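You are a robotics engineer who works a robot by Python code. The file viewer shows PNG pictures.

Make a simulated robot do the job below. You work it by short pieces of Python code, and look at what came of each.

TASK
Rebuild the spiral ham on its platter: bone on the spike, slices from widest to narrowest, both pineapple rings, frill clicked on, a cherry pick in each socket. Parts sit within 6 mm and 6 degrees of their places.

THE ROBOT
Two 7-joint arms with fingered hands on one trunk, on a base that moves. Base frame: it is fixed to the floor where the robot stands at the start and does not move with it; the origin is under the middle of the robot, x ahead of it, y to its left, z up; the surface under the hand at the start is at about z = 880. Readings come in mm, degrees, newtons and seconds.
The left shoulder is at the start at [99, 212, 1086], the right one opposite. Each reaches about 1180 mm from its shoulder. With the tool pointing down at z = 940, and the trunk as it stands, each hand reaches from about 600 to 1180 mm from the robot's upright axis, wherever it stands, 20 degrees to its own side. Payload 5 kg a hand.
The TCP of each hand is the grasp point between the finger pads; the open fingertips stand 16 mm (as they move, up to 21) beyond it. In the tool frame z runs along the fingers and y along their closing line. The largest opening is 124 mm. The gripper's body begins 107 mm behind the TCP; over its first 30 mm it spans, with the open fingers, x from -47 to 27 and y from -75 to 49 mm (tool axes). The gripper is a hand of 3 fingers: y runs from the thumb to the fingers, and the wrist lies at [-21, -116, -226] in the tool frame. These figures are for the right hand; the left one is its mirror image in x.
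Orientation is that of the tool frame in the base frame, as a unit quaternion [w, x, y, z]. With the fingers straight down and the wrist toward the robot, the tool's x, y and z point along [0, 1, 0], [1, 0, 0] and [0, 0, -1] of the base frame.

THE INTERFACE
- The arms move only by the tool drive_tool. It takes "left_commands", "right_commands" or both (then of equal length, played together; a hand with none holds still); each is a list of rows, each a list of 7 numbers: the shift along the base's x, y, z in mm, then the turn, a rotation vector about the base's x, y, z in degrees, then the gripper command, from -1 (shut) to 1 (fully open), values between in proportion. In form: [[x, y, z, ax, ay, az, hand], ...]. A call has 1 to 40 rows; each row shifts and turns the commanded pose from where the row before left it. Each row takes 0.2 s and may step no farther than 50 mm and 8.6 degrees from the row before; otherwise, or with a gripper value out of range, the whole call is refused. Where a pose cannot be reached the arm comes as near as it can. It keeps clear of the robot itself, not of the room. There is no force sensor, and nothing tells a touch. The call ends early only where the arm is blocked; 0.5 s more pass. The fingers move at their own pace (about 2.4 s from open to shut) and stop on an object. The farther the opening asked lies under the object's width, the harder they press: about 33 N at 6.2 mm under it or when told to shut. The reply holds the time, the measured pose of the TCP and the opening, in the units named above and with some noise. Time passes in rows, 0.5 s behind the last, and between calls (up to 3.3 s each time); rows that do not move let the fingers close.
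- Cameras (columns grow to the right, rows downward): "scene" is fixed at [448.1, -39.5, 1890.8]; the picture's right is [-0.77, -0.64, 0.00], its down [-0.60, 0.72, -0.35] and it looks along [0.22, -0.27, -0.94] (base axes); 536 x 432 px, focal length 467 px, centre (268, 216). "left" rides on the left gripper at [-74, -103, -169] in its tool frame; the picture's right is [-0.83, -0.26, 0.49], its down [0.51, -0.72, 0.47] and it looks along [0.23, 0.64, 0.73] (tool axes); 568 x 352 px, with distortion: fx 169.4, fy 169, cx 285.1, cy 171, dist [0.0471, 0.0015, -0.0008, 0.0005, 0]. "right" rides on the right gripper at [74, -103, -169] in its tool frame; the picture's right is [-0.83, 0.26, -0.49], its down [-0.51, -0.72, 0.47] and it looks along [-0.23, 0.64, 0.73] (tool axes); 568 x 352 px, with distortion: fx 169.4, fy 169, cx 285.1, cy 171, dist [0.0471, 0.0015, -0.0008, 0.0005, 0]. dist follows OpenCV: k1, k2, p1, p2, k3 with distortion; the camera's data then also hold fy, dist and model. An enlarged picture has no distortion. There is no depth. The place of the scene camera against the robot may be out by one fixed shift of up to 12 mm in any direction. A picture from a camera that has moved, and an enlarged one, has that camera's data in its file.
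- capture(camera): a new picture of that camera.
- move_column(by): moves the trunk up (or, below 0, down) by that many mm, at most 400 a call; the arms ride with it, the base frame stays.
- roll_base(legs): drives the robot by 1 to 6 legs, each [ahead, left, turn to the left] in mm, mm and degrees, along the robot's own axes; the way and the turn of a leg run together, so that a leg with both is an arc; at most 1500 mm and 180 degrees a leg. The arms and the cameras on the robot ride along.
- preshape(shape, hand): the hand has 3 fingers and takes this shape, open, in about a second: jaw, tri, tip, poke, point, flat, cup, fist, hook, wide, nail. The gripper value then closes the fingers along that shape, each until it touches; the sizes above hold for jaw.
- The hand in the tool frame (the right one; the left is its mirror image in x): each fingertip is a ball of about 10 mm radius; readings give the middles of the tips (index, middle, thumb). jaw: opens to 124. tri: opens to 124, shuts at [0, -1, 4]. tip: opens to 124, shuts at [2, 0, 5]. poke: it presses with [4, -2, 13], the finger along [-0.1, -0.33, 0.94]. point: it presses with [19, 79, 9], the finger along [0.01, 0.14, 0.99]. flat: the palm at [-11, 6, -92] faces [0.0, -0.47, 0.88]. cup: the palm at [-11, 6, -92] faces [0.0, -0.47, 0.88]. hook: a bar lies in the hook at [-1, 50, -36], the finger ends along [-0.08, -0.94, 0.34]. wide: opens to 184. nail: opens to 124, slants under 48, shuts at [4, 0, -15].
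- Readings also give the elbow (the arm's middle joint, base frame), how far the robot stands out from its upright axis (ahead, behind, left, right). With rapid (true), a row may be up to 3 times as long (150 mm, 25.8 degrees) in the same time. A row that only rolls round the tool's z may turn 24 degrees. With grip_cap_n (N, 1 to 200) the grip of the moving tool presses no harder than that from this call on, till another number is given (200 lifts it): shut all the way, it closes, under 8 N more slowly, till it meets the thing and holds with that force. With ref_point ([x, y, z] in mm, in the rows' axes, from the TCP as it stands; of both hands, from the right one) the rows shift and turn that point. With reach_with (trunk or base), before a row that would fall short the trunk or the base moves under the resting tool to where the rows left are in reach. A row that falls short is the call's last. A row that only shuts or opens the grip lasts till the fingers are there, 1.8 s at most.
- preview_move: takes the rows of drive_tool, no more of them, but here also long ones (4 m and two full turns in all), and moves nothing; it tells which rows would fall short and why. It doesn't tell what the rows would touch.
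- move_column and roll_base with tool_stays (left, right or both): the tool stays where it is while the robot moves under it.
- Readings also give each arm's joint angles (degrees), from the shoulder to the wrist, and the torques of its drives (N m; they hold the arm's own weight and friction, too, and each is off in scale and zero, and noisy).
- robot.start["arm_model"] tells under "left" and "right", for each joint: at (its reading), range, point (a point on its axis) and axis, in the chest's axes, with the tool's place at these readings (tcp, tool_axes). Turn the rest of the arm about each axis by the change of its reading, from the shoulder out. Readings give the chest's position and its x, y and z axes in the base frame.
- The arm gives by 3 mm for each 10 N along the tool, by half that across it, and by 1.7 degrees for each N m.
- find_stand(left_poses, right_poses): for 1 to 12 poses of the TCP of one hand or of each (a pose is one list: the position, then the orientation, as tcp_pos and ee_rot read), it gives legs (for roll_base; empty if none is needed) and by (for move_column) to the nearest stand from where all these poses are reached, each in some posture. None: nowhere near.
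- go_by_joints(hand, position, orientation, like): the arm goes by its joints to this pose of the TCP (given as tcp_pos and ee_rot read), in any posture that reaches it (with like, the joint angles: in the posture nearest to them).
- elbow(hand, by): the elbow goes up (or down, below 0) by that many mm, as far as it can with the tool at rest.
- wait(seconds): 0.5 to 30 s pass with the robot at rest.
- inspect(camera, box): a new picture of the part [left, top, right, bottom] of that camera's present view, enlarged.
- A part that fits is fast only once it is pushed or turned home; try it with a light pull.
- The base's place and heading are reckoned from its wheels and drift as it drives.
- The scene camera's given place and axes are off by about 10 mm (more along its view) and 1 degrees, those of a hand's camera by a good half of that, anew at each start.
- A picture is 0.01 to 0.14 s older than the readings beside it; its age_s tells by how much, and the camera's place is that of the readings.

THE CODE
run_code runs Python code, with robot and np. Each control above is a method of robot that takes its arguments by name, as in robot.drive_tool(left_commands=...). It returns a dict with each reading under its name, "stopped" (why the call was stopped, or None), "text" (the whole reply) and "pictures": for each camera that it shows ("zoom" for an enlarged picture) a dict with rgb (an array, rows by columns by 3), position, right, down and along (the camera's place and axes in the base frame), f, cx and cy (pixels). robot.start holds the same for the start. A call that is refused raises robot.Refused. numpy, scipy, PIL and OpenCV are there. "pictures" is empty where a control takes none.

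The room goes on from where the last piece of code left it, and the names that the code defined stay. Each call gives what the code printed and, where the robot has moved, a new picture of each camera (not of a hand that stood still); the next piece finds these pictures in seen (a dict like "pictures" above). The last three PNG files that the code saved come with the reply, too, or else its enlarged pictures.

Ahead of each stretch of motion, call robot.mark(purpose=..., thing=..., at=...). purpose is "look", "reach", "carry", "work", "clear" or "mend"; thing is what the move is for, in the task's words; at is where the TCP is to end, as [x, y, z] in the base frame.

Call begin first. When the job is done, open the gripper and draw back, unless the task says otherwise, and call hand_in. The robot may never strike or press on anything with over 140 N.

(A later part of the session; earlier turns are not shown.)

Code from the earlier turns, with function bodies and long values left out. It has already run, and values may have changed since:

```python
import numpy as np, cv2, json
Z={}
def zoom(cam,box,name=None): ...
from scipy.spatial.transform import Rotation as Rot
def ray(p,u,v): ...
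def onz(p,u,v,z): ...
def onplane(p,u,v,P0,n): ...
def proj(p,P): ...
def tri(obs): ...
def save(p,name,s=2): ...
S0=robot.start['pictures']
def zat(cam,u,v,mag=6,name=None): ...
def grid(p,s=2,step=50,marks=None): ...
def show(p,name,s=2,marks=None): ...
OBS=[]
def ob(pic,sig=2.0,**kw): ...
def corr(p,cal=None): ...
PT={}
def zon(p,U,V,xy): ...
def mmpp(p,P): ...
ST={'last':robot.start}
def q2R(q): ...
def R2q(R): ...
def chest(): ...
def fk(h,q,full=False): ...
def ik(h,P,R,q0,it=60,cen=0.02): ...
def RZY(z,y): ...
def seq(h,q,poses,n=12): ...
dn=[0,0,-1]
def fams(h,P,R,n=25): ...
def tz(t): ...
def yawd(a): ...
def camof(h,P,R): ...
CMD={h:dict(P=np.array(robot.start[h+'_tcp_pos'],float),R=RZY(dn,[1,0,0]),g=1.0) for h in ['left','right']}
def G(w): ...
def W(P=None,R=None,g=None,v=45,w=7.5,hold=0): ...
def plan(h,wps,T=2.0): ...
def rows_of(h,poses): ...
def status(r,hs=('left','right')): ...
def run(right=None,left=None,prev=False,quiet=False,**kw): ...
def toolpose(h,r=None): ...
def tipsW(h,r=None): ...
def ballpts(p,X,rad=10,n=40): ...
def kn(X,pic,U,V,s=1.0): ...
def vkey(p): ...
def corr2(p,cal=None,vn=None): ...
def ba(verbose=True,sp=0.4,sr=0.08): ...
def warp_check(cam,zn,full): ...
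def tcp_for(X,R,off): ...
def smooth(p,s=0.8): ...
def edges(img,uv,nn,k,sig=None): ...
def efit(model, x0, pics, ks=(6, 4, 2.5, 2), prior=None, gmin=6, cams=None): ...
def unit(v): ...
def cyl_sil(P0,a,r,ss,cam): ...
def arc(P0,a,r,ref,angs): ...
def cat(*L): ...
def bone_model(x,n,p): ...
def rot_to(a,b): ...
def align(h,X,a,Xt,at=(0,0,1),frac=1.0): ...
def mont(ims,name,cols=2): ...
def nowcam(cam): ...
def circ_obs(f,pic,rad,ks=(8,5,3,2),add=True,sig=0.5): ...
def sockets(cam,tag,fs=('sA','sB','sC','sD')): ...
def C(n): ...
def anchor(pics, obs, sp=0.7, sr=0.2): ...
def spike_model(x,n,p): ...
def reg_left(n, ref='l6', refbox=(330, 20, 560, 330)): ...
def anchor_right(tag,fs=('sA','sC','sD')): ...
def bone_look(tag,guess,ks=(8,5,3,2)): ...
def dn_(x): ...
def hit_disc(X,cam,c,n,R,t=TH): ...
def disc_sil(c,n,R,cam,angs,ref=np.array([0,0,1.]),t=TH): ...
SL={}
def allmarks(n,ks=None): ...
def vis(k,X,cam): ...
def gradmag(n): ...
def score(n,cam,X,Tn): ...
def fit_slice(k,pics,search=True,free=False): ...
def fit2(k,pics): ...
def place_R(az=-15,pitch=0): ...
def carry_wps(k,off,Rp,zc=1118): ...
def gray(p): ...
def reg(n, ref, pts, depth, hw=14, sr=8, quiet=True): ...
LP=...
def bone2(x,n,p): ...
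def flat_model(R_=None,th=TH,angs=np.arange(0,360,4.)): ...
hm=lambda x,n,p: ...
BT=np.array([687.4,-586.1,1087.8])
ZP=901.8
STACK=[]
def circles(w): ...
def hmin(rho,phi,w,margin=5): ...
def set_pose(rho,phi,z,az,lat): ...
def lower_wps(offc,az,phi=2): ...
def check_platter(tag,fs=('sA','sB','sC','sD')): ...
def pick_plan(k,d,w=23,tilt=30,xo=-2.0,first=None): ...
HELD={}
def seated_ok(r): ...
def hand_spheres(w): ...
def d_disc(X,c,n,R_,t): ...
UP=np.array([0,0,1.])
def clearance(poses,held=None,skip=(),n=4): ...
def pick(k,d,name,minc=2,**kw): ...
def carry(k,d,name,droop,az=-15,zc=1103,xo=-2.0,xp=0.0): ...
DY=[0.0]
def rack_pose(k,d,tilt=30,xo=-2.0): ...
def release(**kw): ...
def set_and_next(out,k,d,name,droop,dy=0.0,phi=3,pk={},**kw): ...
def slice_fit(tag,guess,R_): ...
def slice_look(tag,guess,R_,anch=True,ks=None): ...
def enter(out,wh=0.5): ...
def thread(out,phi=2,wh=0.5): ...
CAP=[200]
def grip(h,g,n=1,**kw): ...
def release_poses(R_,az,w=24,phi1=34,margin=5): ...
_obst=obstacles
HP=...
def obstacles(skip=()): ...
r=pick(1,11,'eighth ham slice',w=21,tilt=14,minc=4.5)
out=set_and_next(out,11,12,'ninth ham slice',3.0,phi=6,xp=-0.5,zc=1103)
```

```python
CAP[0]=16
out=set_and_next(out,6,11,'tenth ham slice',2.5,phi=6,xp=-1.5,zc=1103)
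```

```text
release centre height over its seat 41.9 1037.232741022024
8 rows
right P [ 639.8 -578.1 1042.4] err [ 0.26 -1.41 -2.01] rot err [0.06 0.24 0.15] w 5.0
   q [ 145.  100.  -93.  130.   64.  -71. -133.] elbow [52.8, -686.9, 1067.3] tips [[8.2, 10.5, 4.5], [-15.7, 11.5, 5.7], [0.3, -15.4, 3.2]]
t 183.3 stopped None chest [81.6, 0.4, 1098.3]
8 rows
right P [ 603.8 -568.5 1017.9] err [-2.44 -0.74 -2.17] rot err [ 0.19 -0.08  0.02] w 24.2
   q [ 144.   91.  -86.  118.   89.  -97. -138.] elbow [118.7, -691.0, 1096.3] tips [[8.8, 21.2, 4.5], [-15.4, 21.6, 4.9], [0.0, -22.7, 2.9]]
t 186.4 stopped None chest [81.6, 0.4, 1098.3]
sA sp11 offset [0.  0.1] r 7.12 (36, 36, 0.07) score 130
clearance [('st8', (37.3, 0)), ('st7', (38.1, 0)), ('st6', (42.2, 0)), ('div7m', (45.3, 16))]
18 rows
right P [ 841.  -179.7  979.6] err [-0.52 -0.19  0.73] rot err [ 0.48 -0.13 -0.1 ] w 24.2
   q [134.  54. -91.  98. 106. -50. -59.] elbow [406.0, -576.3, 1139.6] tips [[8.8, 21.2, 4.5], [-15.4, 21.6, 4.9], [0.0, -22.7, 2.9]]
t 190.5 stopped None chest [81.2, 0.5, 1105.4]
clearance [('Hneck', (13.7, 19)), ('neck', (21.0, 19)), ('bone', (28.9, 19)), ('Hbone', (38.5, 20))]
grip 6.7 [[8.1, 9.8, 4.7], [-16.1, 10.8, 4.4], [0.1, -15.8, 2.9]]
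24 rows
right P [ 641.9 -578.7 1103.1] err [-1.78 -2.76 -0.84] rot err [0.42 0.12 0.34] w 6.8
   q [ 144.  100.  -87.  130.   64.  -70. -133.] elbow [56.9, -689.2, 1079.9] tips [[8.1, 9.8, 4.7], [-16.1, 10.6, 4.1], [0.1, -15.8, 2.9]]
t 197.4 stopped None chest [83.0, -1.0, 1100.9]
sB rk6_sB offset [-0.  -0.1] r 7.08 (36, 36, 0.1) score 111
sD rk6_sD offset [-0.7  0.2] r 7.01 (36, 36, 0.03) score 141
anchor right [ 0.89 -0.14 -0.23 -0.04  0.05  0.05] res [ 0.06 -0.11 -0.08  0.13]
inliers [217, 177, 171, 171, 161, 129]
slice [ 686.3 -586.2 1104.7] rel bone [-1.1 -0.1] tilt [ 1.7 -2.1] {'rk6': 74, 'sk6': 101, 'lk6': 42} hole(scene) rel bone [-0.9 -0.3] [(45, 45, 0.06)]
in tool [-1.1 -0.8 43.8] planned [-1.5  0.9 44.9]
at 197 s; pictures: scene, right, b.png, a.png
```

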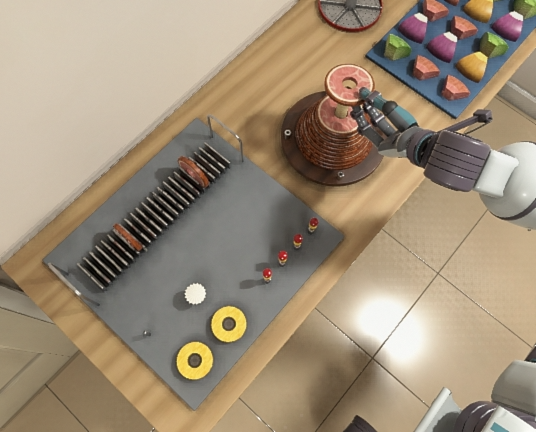

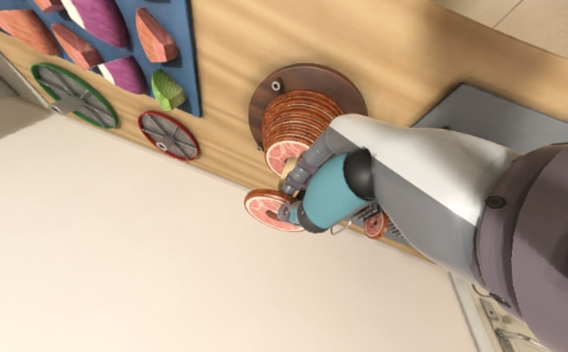

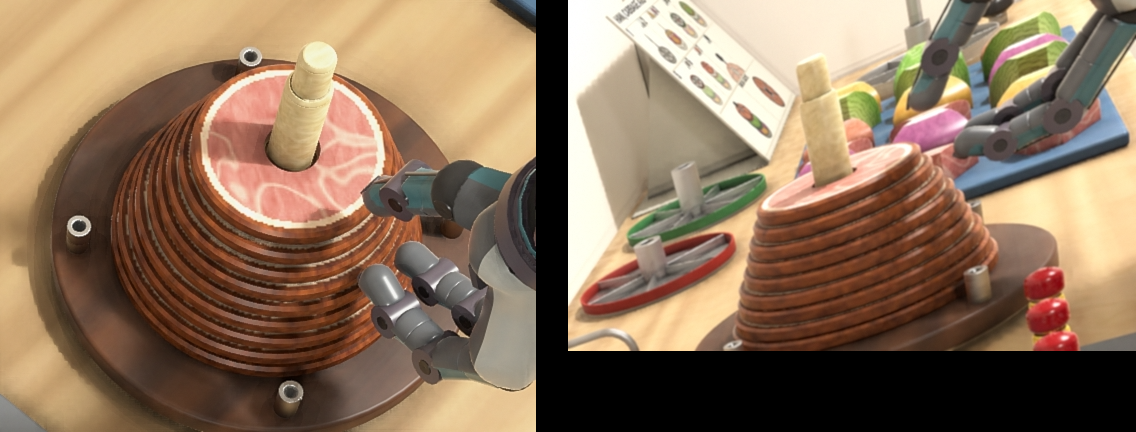

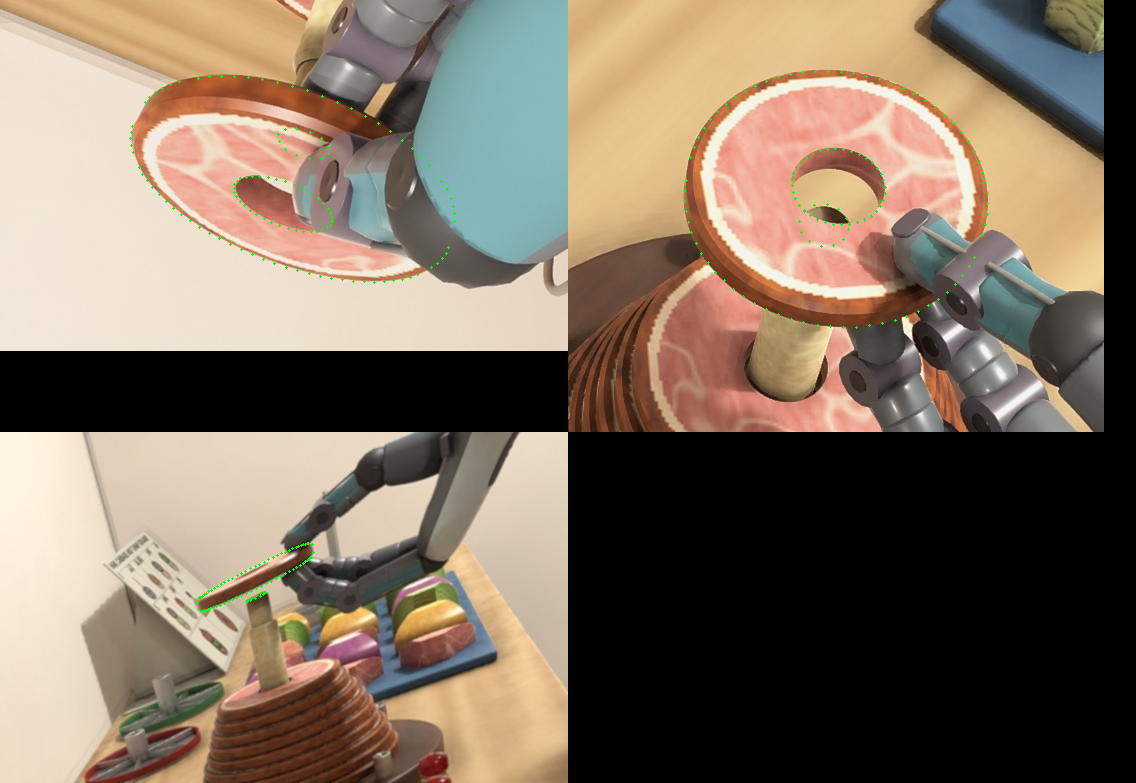

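```python
CAP[0]=15
out=set_and_next(out,3,10,'eleventh ham slice',2.0,phi=7,xp=-2.0,zc=1102,pk=dict(xo=-3.0),xo=-3.0)
```

```text
release centre height over its seat 43.7 1049.976236918207
7 rows
right P [ 642.8 -577.7 1053.6] err [-1.49 -0.95 -0.71] rot err [0.12 0.33 0.2 ] w 6.8
   q [ 144.   99.  -91.  128.   66.  -72. -134.] elbow [59.4, -689.5, 1077.6] tips [[8.1, 9.8, 4.7], [-16.1, 10.6, 4.1], [0.1, -15.8, 2.9]]
t 199.2 stopped None chest [83.0, -0.2, 1102.6]
8 rows
right P [ 609.3 -569.  1029.5] err [-2.15 -1.05 -1.2 ] rot err [0.31 0.01 0.35] w 25.4
   q [ 143.   90.  -85.  117.   90.  -98. -139.] elbow [128.8, -688.0, 1101.7] tips [[8.3, 21.9, 4.4], [-15.7, 22.0, 5.3], [-0.5, -23.2, 2.8]]
t 202.3 stopped None chest [83.0, 0.1, 1102.5]
sA sp6 offset [0.  0.1] r 7.11 (36, 36, 0.07) score 128
clearance [('div4m', (31.9, 15)), ('div3p', (32.8, 15)), ('div2p', (35.9, 15)), ('div4p', (36.4, 15))]
17 rows
right P [ 841.9 -282.8  966.5] err [-0.43 -1.32  0.71] rot err [ 0.34 -0.14  0.07] w 22.2
   q [132.  61. -88.  94. 112. -55. -70.] elbow [361.2, -612.3, 1114.9] tips [[9.0, 20.7, 4.8], [-16.5, 20.6, 4.8], [0.5, -21.9, 3.6]]
t 206.2 stopped None chest [82.3, 0.2, 1099.4]
clearance [('Hneck', (10.6, 19)), ('neck', (15.6, 19)), ('bone', (23.4, 19)), ('Hhoop14', (35.1, 6))]
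grip 6.6 [[8.5, 12.0, 5.0], [-16.5, 13.0, 5.1], [0.1, -14.0, 2.9]]
24 rows
right P [ 647.5 -579.5 1102. ] err [-1.15 -1.71 -0.37] rot err [0.19 0.15 0.12] w 6.3
   q [ 148.   99.  -92.  129.   63.  -70. -133.] elbow [60.4, -689.3, 1075.8] tips [[9.4, 10.7, 5.5], [-15.5, 11.8, 4.6], [0.1, -14.0, 2.9]]
t 212.7 stopped None chest [81.5, 0.4, 1102.5]
sB rk3_sB offset [-0.3  0.6] r 7.08 (36, 36, 0.08) score 118
sD rk3_sD offset [-0.2  0.9] r 6.99 (36, 36, 0.02) score 139
anchor right [ 0.06 -0.31  0.05 -0.15  0.    0.1 ] res [ 0.05  0.01 -0.08 -0.01]
inliers [161, 161, 161, 159, 149, 143]
slice [ 685.1 -585.1 1100.9] rel bone [-2.3  1. ] tilt [ 1.4 -1.4] {'rk3': 71, 'sk3': 58, 'lk3': 32} hole(scene) rel bone [-1.7 -0.2] [(45, 45, 0.22)]
in tool [-2.4  1.4 37.1] planned [-2.   0.4 39.6]
at 213 s; pictures: scene, right, b.png, a.png
```

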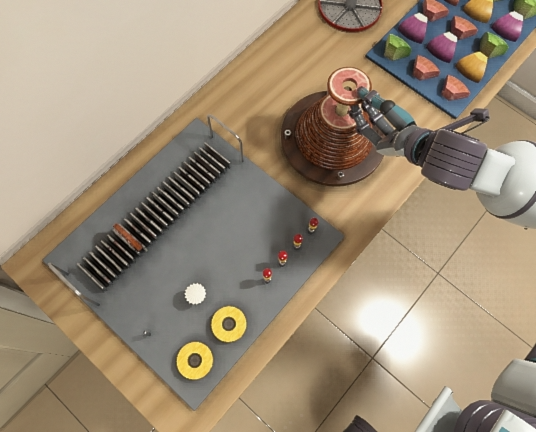

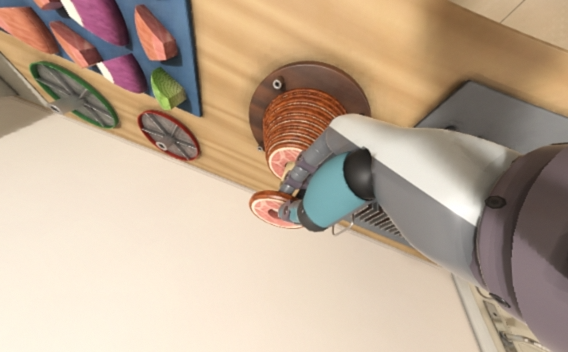

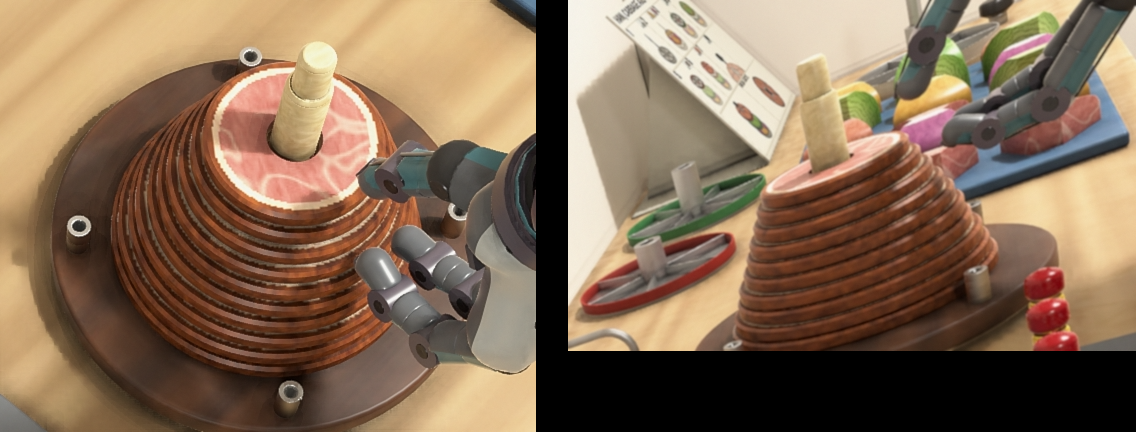

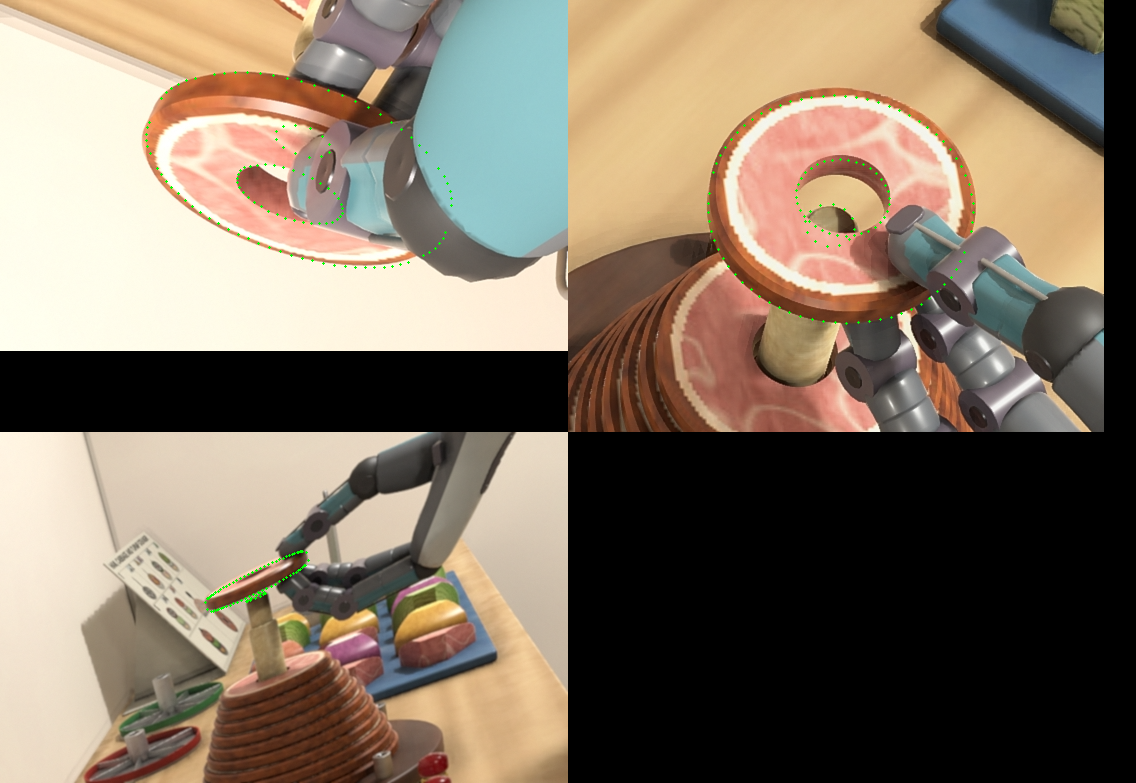

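```python
def thread(out,phi=2,wh=0.6):
    x,xh=out;c=CMD['right'];az=HELD['az'];err=np.array(ST['last']['right_tcp_pos'])-c['P']
    Xc=np.array([*(x[:2]*(1-wh)+xh*wh),x[2]])-0.35*err
    offc=c['R'].T@(Xc-c['P']);tilt=np.degrees(np.arctan(np.hypot(x[3],x[4])))
    assert tilt<9 and np.linalg.norm(x[:2]-xh)<2.2
    R2=place_R(az,phi);P2=tcp_for([BT[0],BT[1],1000],R2,offc);rho=-(P2-BT)[:2]@np.array(yawd(az))[:2];P2[2]=hmin(rho,phi,7,margin=5)
    zs=(P2+R2@offc)[2];print('release centre height over its seat',round(zs-(ZP+11*len(STACK)+5.5),1),zs)
    return run(right=plan('right',[W(tcp_for([BT[0],BT[1],1097],c['R'],offc),v=6),W(P2,R2,v=10)],T=1.3))
_rp=release_poses
def release_poses(R_,az,w=24,phi1=34,margin=5):
    c=CMD['right'];u=np.array(yawd(az));rho0=-(c['P']-BT)[:2]@u[:2];phi0=np.degrees(np.arcsin(-c['R'][2,2]))
    dz=max(hmin(rho0,phi0,w,margin)-c['P'][2],0)
    CMD['right']=dict(c,P=c['P']+[0,0,dz]);ps=_rp(R_,az,w,phi1,margin);CMD['right']=c
    return [(c['P']+[0,0,dz*.6],c['R'],G(15))]+ps
r=thread(out,phi=7)
if seated_ok(r): release()
SL[9]=np.array([867.2,-78.0,928.9,38.7,0.015,0.0])
zat('scene',127,238,6,'s_last');zat('left',318,150,6,'l_last')
t,info=fit2(9,['s_last']);print(SL[9][:4],t,np.degrees(SL[9][4:]),info)
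mont([grid(Z[n],1,marks=allmarks(n)) for n in ('s_last','l_last')],'a.png')
```

```text
release centre height over its seat 37.5 1054.8314421535995
6 rows
right P [ 649.7 -579.5 1059.6] err [-0.91 -0.69 -1.13] rot err [ 0.16 -0.14  0.08] w 6.3
   q [ 145.   98.  -92.  127.   66.  -72. -134.] elbow [67.3, -690.5, 1080.3] tips [[9.4, 10.7, 5.5], [-15.5, 11.8, 4.6], [0.1, -14.0, 2.9]]
t 214.3 stopped None chest [81.5, 0.4, 1102.4]
9 rows
right P [ 617.3 -569.9 1040.8] err [-0.13  0.02 -1.6 ] rot err [ 0.02 -0.02  0.03] w 25.0
   q [ 145.   89.  -86.  116.   90.  -99. -139.] elbow [141.0, -689.3, 1108.9] tips [[8.8, 22.8, 4.6], [-15.9, 22.2, 4.8], [0.4, -22.0, 2.9]]
t 216.6 stopped None chest [81.5, 0.7, 1102.4]
sA sp3 offset [0.  0.1] r 7.11 (36, 36, 0.07) score 127
[867.2 -77.9 929.1  38.9] 11.068352491100176 [0.7 0.1] {'s_last': (51, 55, 0.1)}
at 217 s; pictures: scene, right, b.png, a.png
```

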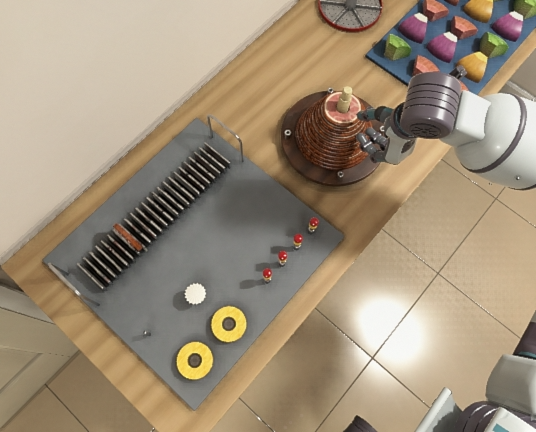

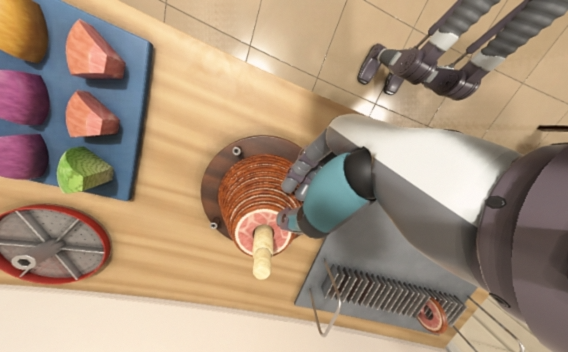

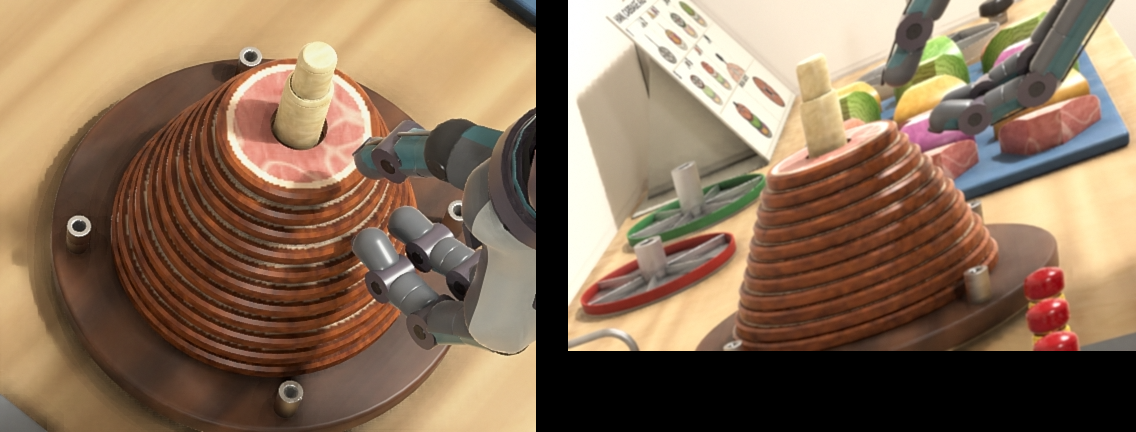

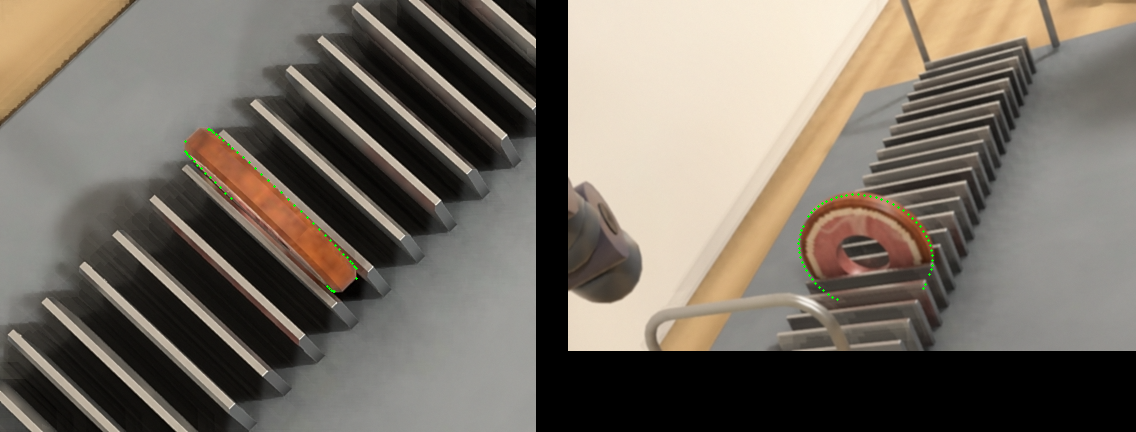

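```python
CAP[0]=14;DY[0]=0;out=None
r=pick(9,9,'narrowest ham slice',xo=-3.0)
if r is not None and not r['stopped']: out=carry(9,9,'narrowest ham slice',2.0,xp=-2.5,xo=-3.0,zc=1103)
```

```text
clearance [('div10m', (23.8, 16)), ('div9p', (24.9, 16)), ('div8p', (26.9, 16)), ('div9m', (29.0, 16))]
18 rows
right P [846.6 -78.2 956.9] err [-0.86 -0.53 -0.44] rot err [ 0.19 -0.27  0.2 ] w 24.4
   q [134.  45. -92.  98.  99. -46. -48.] elbow [458.0, -527.6, 1140.0] tips [[8.8, 22.8, 4.6], [-15.9, 22.2, 4.8], [-0.1, -22.1, 2.6]]
t 220.6 stopped None chest [82.4, 0.5, 1101.2]
clearance [('neck', (11.2, 19)), ('Hneck', (12.7, 19)), ('bone', (19.5, 19)), ('st10', (29.4, 20))]
grip 6.7 [[7.4, 13.2, 5.3], [-16.4, 11.7, 4.8], [0.0, -15.3, 4.3]]
24 rows
right P [ 652.6 -581.8 1103.1] err [-0.66 -2.26 -0.1 ] rot err [0.21 0.26 0.23] w 5.4
   q [ 145.   98.  -88.  128.   63.  -70. -133.] elbow [65.1, -690.0, 1078.2] tips [[9.1, 11.6, 5.3], [-15.1, 11.6, 4.6], [0.5, -13.9, 2.8]]
t 227.1 stopped None chest [81.4, 0.6, 1099.5]
sB rk9_sB offset [-1.6  1.5] r 7.08 (36, 36, 0.1) score 116
sD rk9_sD offset [-1.6  1.8] r 6.99 (36, 36, 0.04) score 143
anchor right [ 1.14 -0.5  -0.08 -0.25 -0.04  0.06] res [ 0.07 -0.08 -0.13  0.1 ]
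inliers [184, 173, 172, 170, 162, 146]
slice [ 688.3 -586.9 1102.6] rel bone [ 0.9 -0.8] tilt [ 0.3 -3.7] {'rk9': 78, 'sk9': 69, 'lk9': 37} hole(scene) rel bone [ 1.2 -1.6] [(42, 45, 0.23)]
in tool [-2.   0.6 35.7] planned [-2.5  0.2 34.7]
at 227 s; pictures: scene, right, a.png
```

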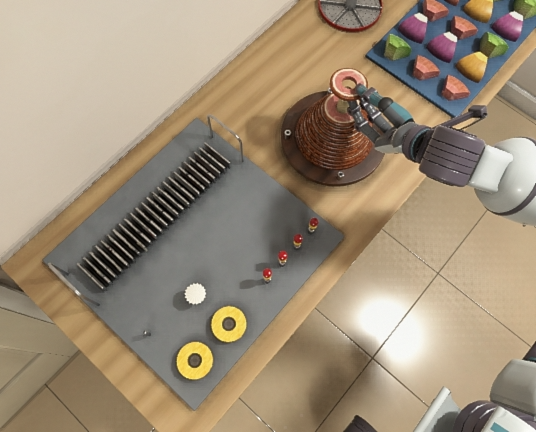

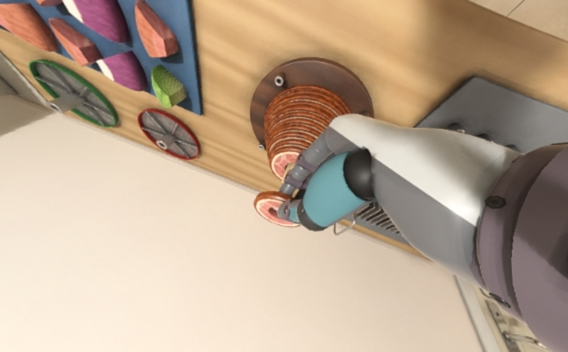

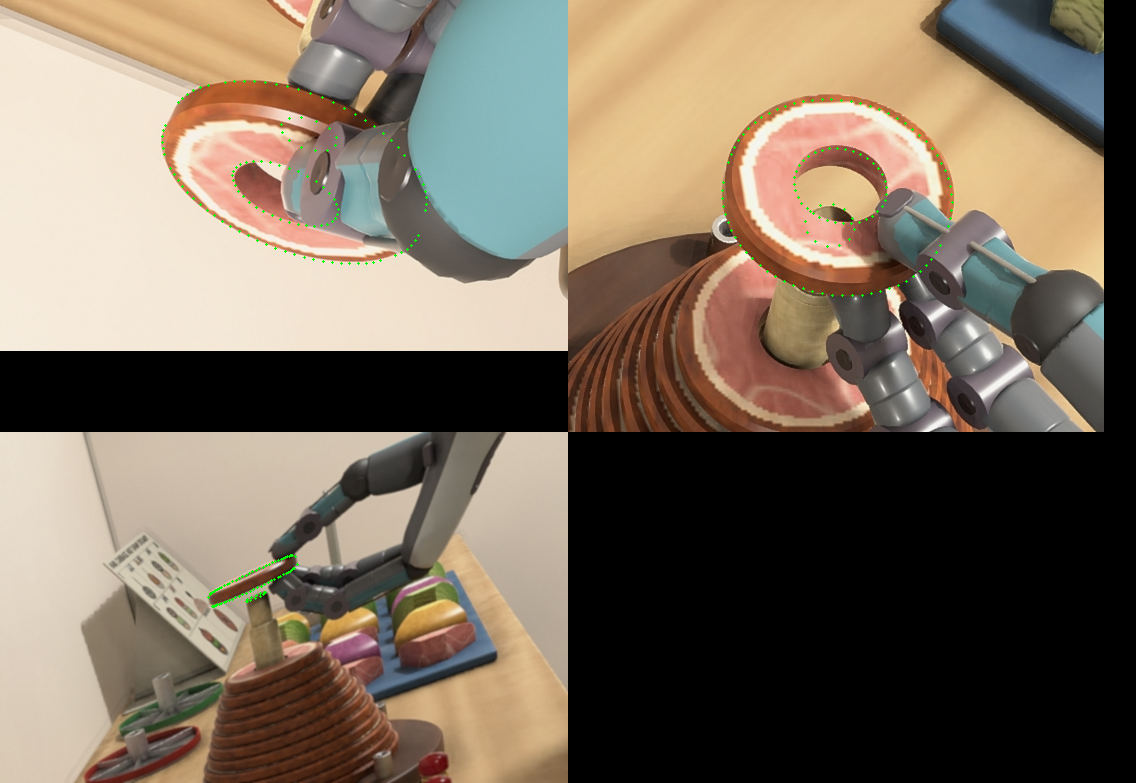

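```python
r=thread(out,phi=10)
if seated_ok(r): release(phi1=36)
zat('scene',212,342,5,'s_r2');zat('scene',195,294,6,'s_f2');zat('left',430,165,6,'l_r2');zat('left',386,155,6,'l_f2')
mont([grid(Z[n],1) for n in ('s_r2','s_f2','l_r2','l_f2')],'c.png')
```

```text
release centre height over its seat 33.1 1061.4310736799234
6 rows
right P [ 653.  -579.1 1068.1] err [ 0.39  0.12 -0.16] rot err [0.44 0.01 0.2 ] w 5.4
   q [ 143.   96.  -87.  125.   70.  -76. -135.] elbow [81.0, -691.1, 1083.3] tips [[9.1, 11.6, 5.3], [-15.1, 11.6, 4.6], [0.5, -13.9, 2.8]]
t 228.7 stopped None chest [81.3, 0.8, 1099.6]
9 rows
right P [ 621.  -571.9 1049.3] err [ 0.52 -1.28 -1.6 ] rot err [0.16 0.23 0.2 ] w 25.4
   q [ 142.   88.  -82.  114.   91. -101. -140.] elbow [150.7, -689.2, 1112.4] tips [[9.0, 20.7, 4.7], [-14.6, 21.5, 4.9], [0.9, -23.1, 3.1]]
t 231.0 stopped None chest [81.0, 0.2, 1104.7]
sA sp9 offset [0.  0.1] r 7.11 (36, 36, 0.06) score 125
at 231 s; pictures: scene, right, b.png, c.png
```

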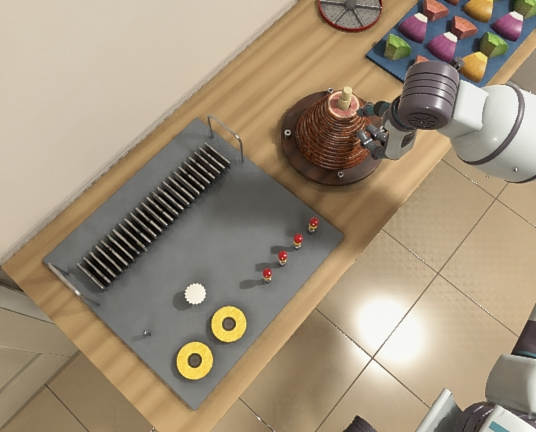

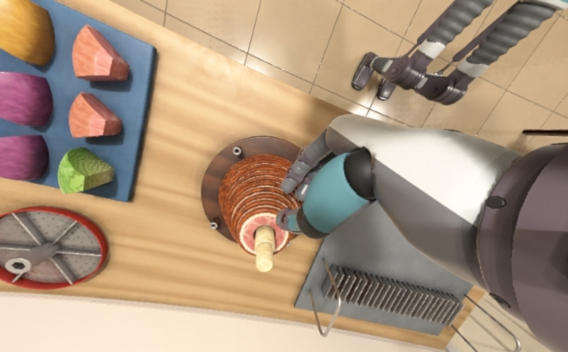

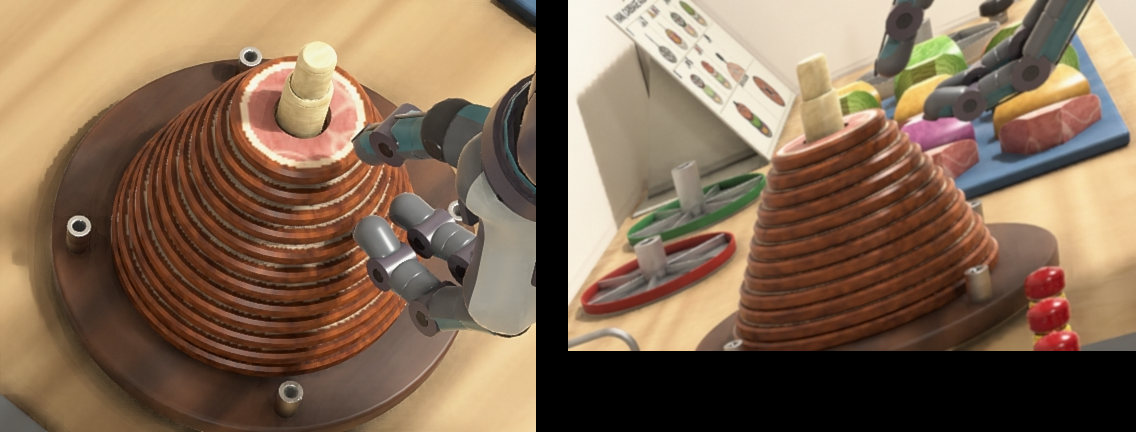

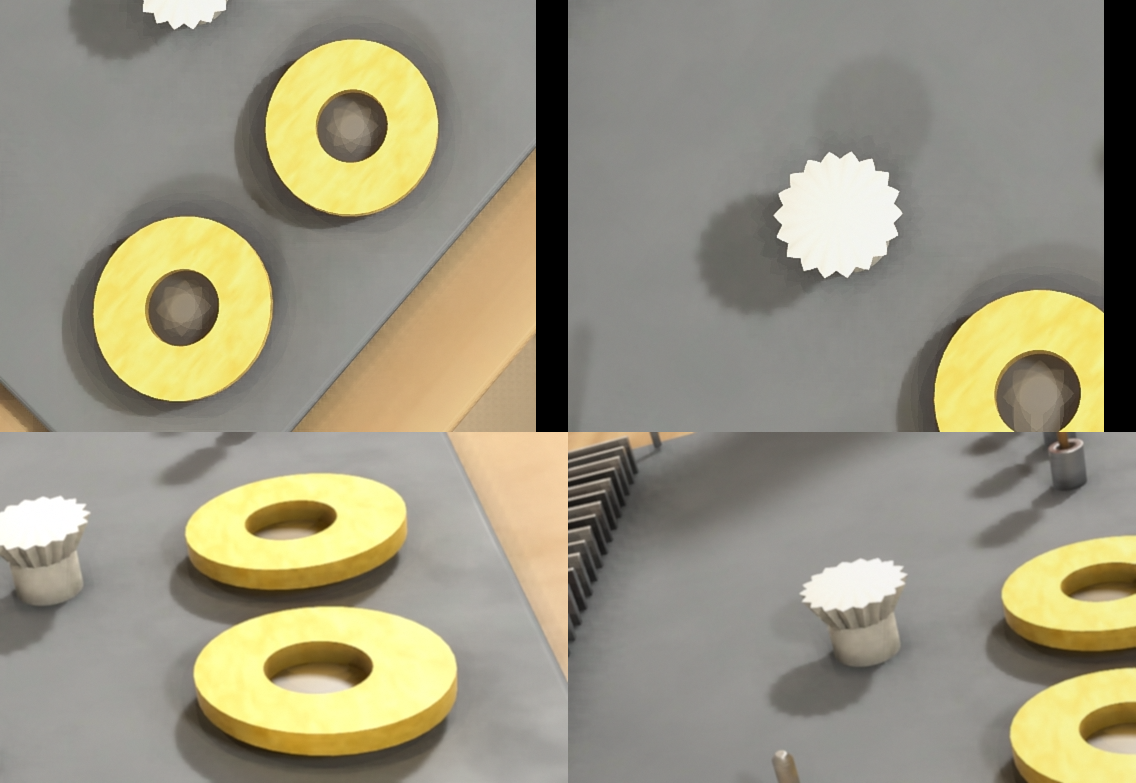

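```python
def ring_model(x,n,p):
    c=np.array(x[:3]);v=p['position']-c
    o=[arc(c,UP,x[3],v,np.arange(0,360,6)),arc(c,UP,x[4],v,np.arange(0,360,12))]
    if n[0]!='s' and n!='r3_rings': o.append(arc(c-[0,0,x[5]],UP,x[3],v,np.arange(-60,61,6)))
    return cat(*o)
RG={}
for f in ('R1','R2'):
    ns=['s_r2','l_r2','r2_rings','r3_rings','r14_rings']
    x,info=efit(ring_model,list(PT[f])+[36,15,9],ns,ks=(8,5,3,2));print(f,x,info);RG[f]=x
    for n in ns:
        xx,_=efit(lambda y,n,p: ring_model([y[0],y[1]]+list(x[2:]),n,p),x[:2],[n],ks=(5,3,2));print('   ',n,xx-x[:2])
        OBS[:]=[o for o in OBS if not(o[0]==f and o[1]==n)];OBS.append((f,n,*proj(C(n),[xx[0],xx[1],x[2]])[0],0.6))
OBS[:]=[o for o in OBS if not(o[0] in('R1','R2') and o[1] in('r_ring6','l3_bone','l3_rings'))]
# stack top
zat('right',*proj(corr(nowcam('right')),[687,-586,1034])[0],5,'r_top');anchor_right('top',('sB','sD'));zat('scene',345,105,6,'s_top');zat('left',385,62,4.5,'l_top');reg('l_top','l6',LP,1150)
x,info=efit(lambda x,n,p: cat(flat_model()(list(x)+[38.6],n,p),*([] if n[0]=='l' else [arc(np.array(x[:3])+[0,0,5.5],UP,15.7,p['position']-x[:3],np.arange(-100,101,8))])),[687,-586,1028.3,0,0],['r_top','s_top','l_top'],ks=(6,4,2));print('top slice',x[:3],np.degrees(x[3:]),info)
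mont([grid(Z[n],1,marks=[proj(C(n),flat_model()(list(x)+[38.6],n,C(n))[0])]) for n in ('r_top','s_top','l_top')],'a.png')
```

```text
R1 [579.3 -83.9 909.   36.   15.1  10. ] {'s_r2': (86, 90, 0.1), 'l_r2': (74, 111, 0.31), 'r2_rings': (110, 111, 0.12), 'r3_rings': (47, 90, 0.13), 'r14_rings': (36, 111, 0.57)}
    s_r2 [-0.2 -0.1]
    l_r2 [-0.7 -0. ]
    r2_rings [ 0.1 -0. ]
    r3_rings [0.1 0.2]
    r14_rings [1.4 0.3]
R2 [583.3  15.  908.9  36.   15.   10. ] {'s_r2': (83, 90, 0.15), 'l_r2': (61, 111, 0.44), 'r2_rings': (111, 111, 0.08), 'r3_rings': (88, 90, 0.13), 'r14_rings': (34, 111, 0.7)}
    s_r2 [-0.2  0. ]
    l_r2 [-0.9 -0.1]
    r2_rings [0. 0.]
    r3_rings [ 0.2 -0. ]
    r14_rings [ 1.5 -0.1]
sB rtop_sB offset [-0.9  0.9] r 7.02 (36, 36, 0.05) score 135
sD rtop_sD offset [-0.6  0.9] r 6.94 (36, 36, 0.04) score 131
anchor right [ 0.16 -0.24  0.05 -0.12 -0.08  0.01] res [ 0.01  0.   -0.03  0.01]
top slice [ 685.8 -586.3 1028.5] [0.4 0.4] {'r_top': (73, 116, 0.34), 's_top': (73, 116, 0.29), 'l_top': (46, 90, 0.33)}
at 231 s; pictures: a.png
```

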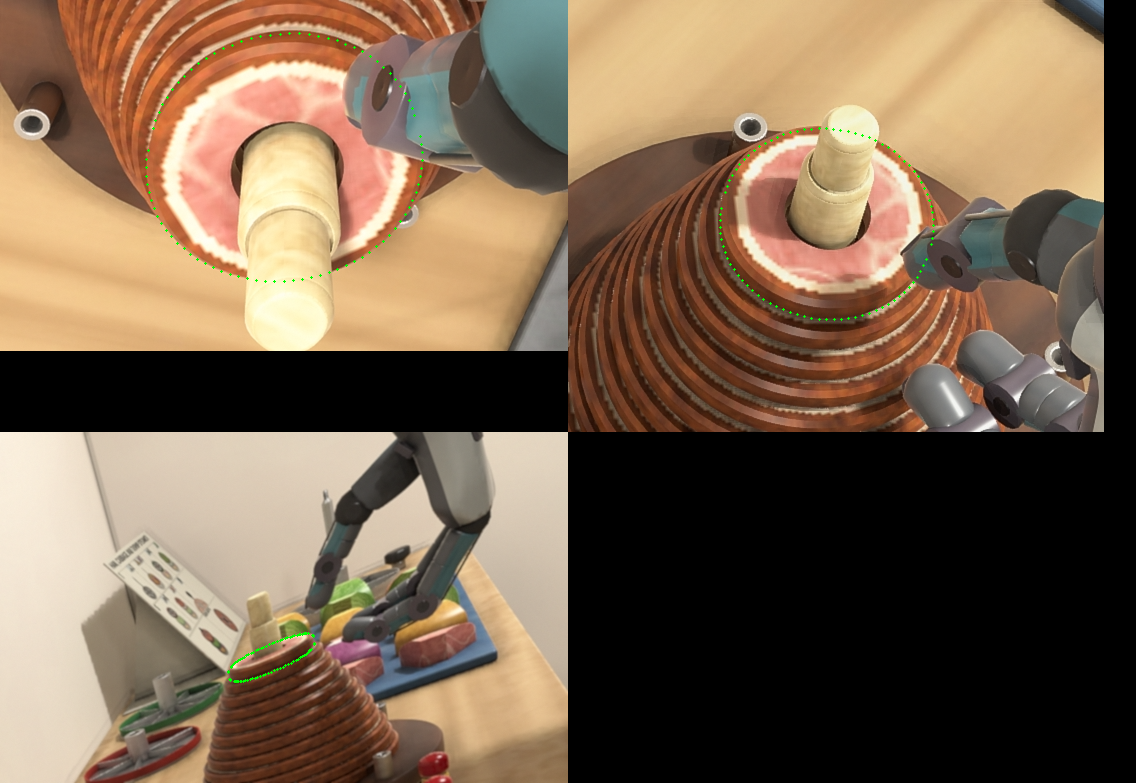

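```python
EX={'R1':(RG['R1'][:3]-[0,0,5],UP,36,10),'R2':(RG['R2'][:3]-[0,0,5],UP,36,10),'frill':(np.array([PT['ft'][0],PT['ft'][1],910]),UP,23,39),'pin':(np.array([694,39.5,905.]),UP,4,30)}
_ob2=obstacles
def obstacles(skip=()):
    O=_ob2(skip);O.update({k:v for k,v in EX.items() if k not in skip});return O
def ring_pick(f,yaw,name,via):
    R=RZY(dn,yawd(yaw));X=RG[f][:3]-[0,0,5];P=X+[0,0,4.5]+2.0*R[:,0]
    c=CMD['right'];rv=Rot.from_matrix(R@c['R'].T).as_rotvec()
    wps=[W(v_,Rot.from_rotvec(rv*s_).as_matrix()@c['R'],g_,v=36) for v_,s_,g_ in via]+[W(P+[0,-10,105],R,G(86),v=45),W(P+[0,0,40],v=26),W(P+[0,0,8],v=14),W(P+[0,0,1.0],v=6)]
    pr=plan('right',wps,T=1.6);clearance(pr[1:],skip=('board',))
    r=robot.preview_move(right_commands=rows_of('right',pr))
    if 'short' in r['text']: print(r['text']);return None
    return P,R,pr
c=CMD['right']
P,R,pr=ring_pick('R2',50,'pineapple ring',[(c['P']+[-5,80,30],0.15,G(35))])
robot.mark(purpose='reach',thing='pineapple ring',at=P.tolist())
r=run(right=pr)
def tipview(tag,X):
    ims=[];T=tipsW('right')
    for cam,mag in (('right',3.2),('left',6)):
        p=zat(cam,*proj(corr(nowcam(cam)),X)[0],mag,cam[0]+tag);ims.append(grid(p,1,marks=[ballpts(corr(p),t_,9.5) for t_ in T]))
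    mont(ims,'a.png');print('tips rel',T-X)
tipview('g1',RG['R2'][:3]-[0,0,5])
```

```text
clearance [('R2', (7.2, 22)), ('R1', (20.9, 22)), ('pin', (45.2, 22)), ('st9', (47.9, 0))]
24 rows
right P [581.3  14.9 909.1] err [-0.47 -1.38 -0.3 ] rot err [ 0.35 -0.37 -0.24] w 83.9
   q [134.  45. -91. 132.  72. -60.  43.] elbow [458.7, -528.5, 1128.8] tips [[8.3, 51.6, 5.4], [-16.1, 51.6, 5.2], [0.0, -53.8, 2.5]]
t 236.2 stopped None chest [82.4, 0.4, 1097.5]
tips rel [[ 25.   44.7   0.3]
 [ 43.7  28.9   0.5]
 [-36.7 -41.1   2.2]]
at 236 s; pictures: scene, right, a.png
```

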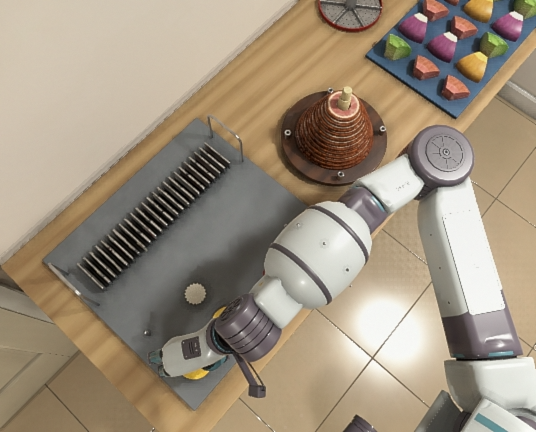

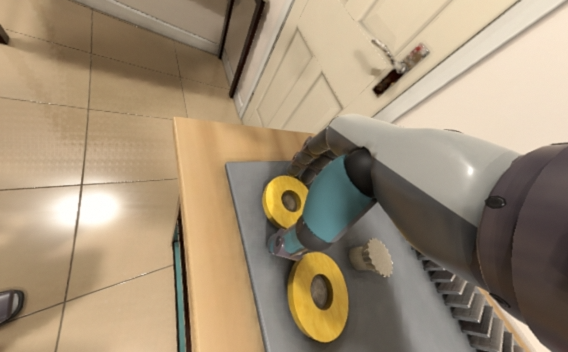

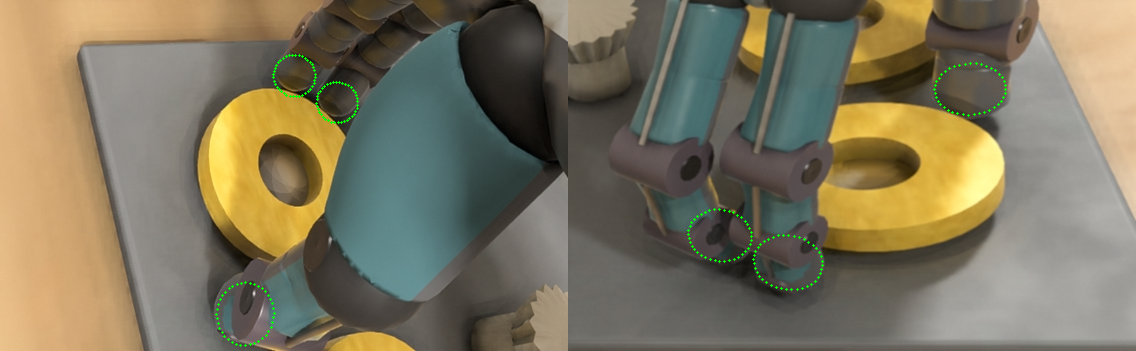

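```python
CAP[0]=10
r=grip('right',-1.,1)
tipview('g2',RG['R2'][:3]-[0,0,5])
def ring6(x,n,p,hole=True):
    c=np.array(x[:3]);nn=unit([x[3],x[4],1]);v=p['position']-c
    o=[arc(c+5*nn,nn,36,v,np.arange(0,360,6)),arc(c-5*nn,nn,36,v,np.arange(-70,71,6)),arc(c+5*nn,nn,15,v,np.arange(0,360,10))]
    return cat(*o)
x,info=efit(ring6,list(RG['R2'][:3]-[0,0,5])+[0,0],['rg2','lg2'],ks=(8,5,3,2));print(x[:3],np.degrees(x[3:]),info)
```

```text
1 rows
right P [581.4  15.1 909. ] err [-0.37 -1.18 -0.4 ] rot err [ 0.35 -0.37 -0.24] w 62.0
   q [134.  45. -91. 132.  72. -60.  43.] elbow [458.7, -528.5, 1128.8] tips [[7.7, 42.1, 5.0], [-16.5, 40.5, 5.0], [-0.7, -41.5, 3.6]]
t 237.9 stopped None chest [82.5, 0.5, 1097.5]
tips rel [[ 19.4  37.2   0.5]
 [ 36.9  20.4   0.5]
 [-28.2 -32.    1.1]]
[583.3  17.8 905.9] [0.6 0.6] {'rg2': (76, 120, 0.2), 'lg2': (52, 120, 0.41)}
at 238 s; pictures: scene, right, a.png
```

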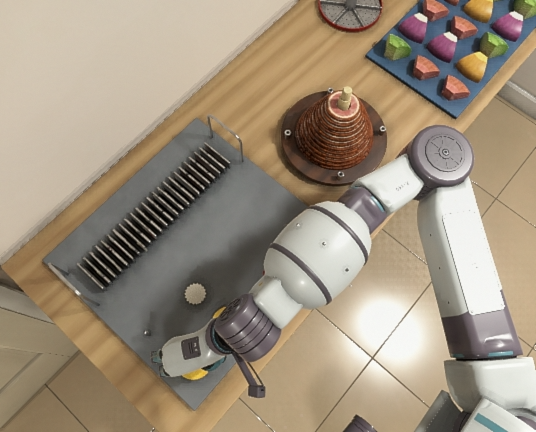

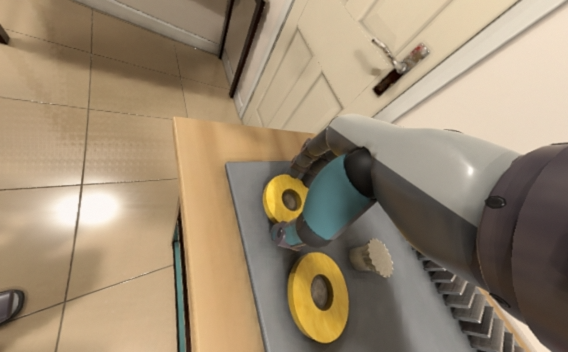

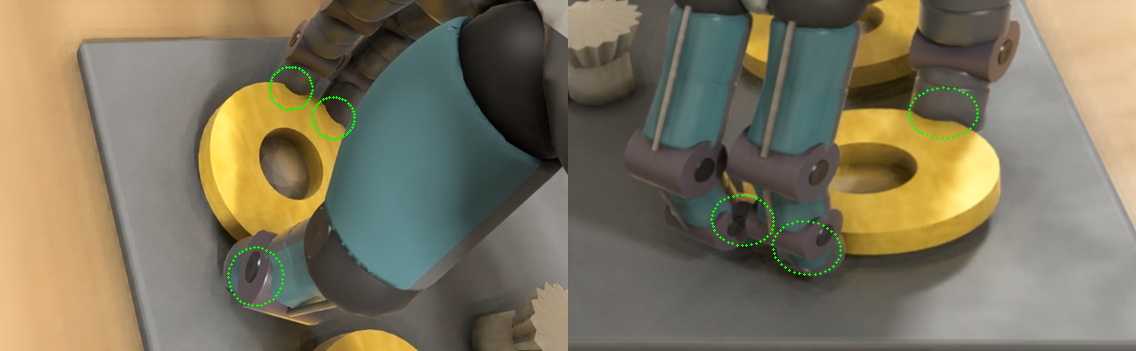

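```python
def ring_look(tag,guess,anch=True):
    c=np.array(guess[:3])
    if anch: anchor_right(tag)
    zat('right',*proj(corr(nowcam('right')),c)[0],4,'r'+tag)
    zat('scene',*proj(corr(S0['scene']|{'cam':'scene'}),c-[0,0,10])[0],6,'s'+tag)
    zat('left',385,62,4.5,'l'+tag);reg('l'+tag,'l6',LP,1150)
    ns=['r'+tag,'s'+tag,'l'+tag];cams={n:C(n) for n in ns};res=[]
    for d in [(0,0,0),(3,0,0),(-3,0,0),(0,3,0),(0,-3,0),(0,0,3),(0,0,-3)]:
        x,info=efit(ring6,list(c+d)+list(guess[3:5]),ns,ks=(9,5,3,2),cams=cams);res.append((sum(v[0] for v in info.values()),x,info))
    res.sort(key=lambda z:-z[0]);_,x,info=res[0];print('inliers',[z[0] for z in res])
    print('ring',x[:3],'rel bone',x[:2]-BT[:2],'tilt',np.degrees(np.arctan(x[3:5])),{k:v[0] for k,v in info.items()})
    mont([grid(Z[n],1,marks=[proj(C(n),ring6(x,n,C(n))[0]),proj(C(n),arc(BT,UP,8.5,np.array([1.,0,0]),np.arange(0,360,30))[0])]) for n in ns],'a.png')
    return x
def ring_carry(X0,yaw,zseat):
    c=CMD['right'];Pm,Rm=toolpose('right');off=Rm.T@(X0-Pm);R=RZY(dn,yawd(yaw));Pe=tcp_for([BT[0],BT[1],1104],R,off)
    pr=plan('right',[W(c['P']+[0,0,15],v=9),W(c['P']+[5,-10,85],v=28),W(Pe+[-12,110,16],R,v=44),W(Pe,v=26)],T=2)
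    clearance(pr[3:]);r=robot.preview_move(right_commands=rows_of('right',pr))
    if 'short' in r['text']: print(r['text']);return None
    robot.mark(purpose='carry',thing='pineapple ring',at=tcp_for([BT[0],BT[1],zseat],R,off).tolist())
    r=run(right=pr);Pm,Rm=toolpose('right');return Pm+Rm@off
EX.pop('R2')
Xg=ring_carry(np.array([583.3,16.5,904.8]),40,1039)
xr=ring_look('ra',list(Xg)+[0,0])
```

```text
clearance [('neck', (6.0, 19)), ('bone', (32.7, 19)), ('board', (52.5, 0)), ('R1', (56.9, 0))]
23 rows
right P [ 685.9 -589.3 1106.7] err [ 0.58 -2.16 -1.52] rot err [ 0.11 -0.3  -0.16] w 60.7
   q [144.  79. -80.  83. 111. -86. -31.] elbow [217.8, -675.4, 1128.9] tips [[9.0, 40.4, 4.7], [-16.0, 40.8, 5.4], [-0.7, -41.0, 2.8]]
t 242.8 stopped None chest [82.6, 0.4, 1098.0]
sA rra_sA offset [-1.8  1. ] r 7.02 (36, 36, 0.04) score 110
sC rra_sC offset [-0.9  1. ] r 6.96 (36, 36, 0.03) score 70
sD rra_sD offset [-0.8  1.4] r 6.93 (36, 36, 0.04) score 108
anchor right [-0.24 -0.43  1.   -0.12 -0.15 -0.06] res [ 0.1  -0.08 -0.04  0.05 -0.03  0.04]
inliers [242, 242, 242, 242, 242, 241, 241]
ring [ 688.9 -588.  1102.1] rel bone [ 1.5 -1.9] tilt [ 1.4 -1.7] {'rra': 78, 'sra': 102, 'lra': 62}
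at 243 s; pictures: scene, right, a.png
```

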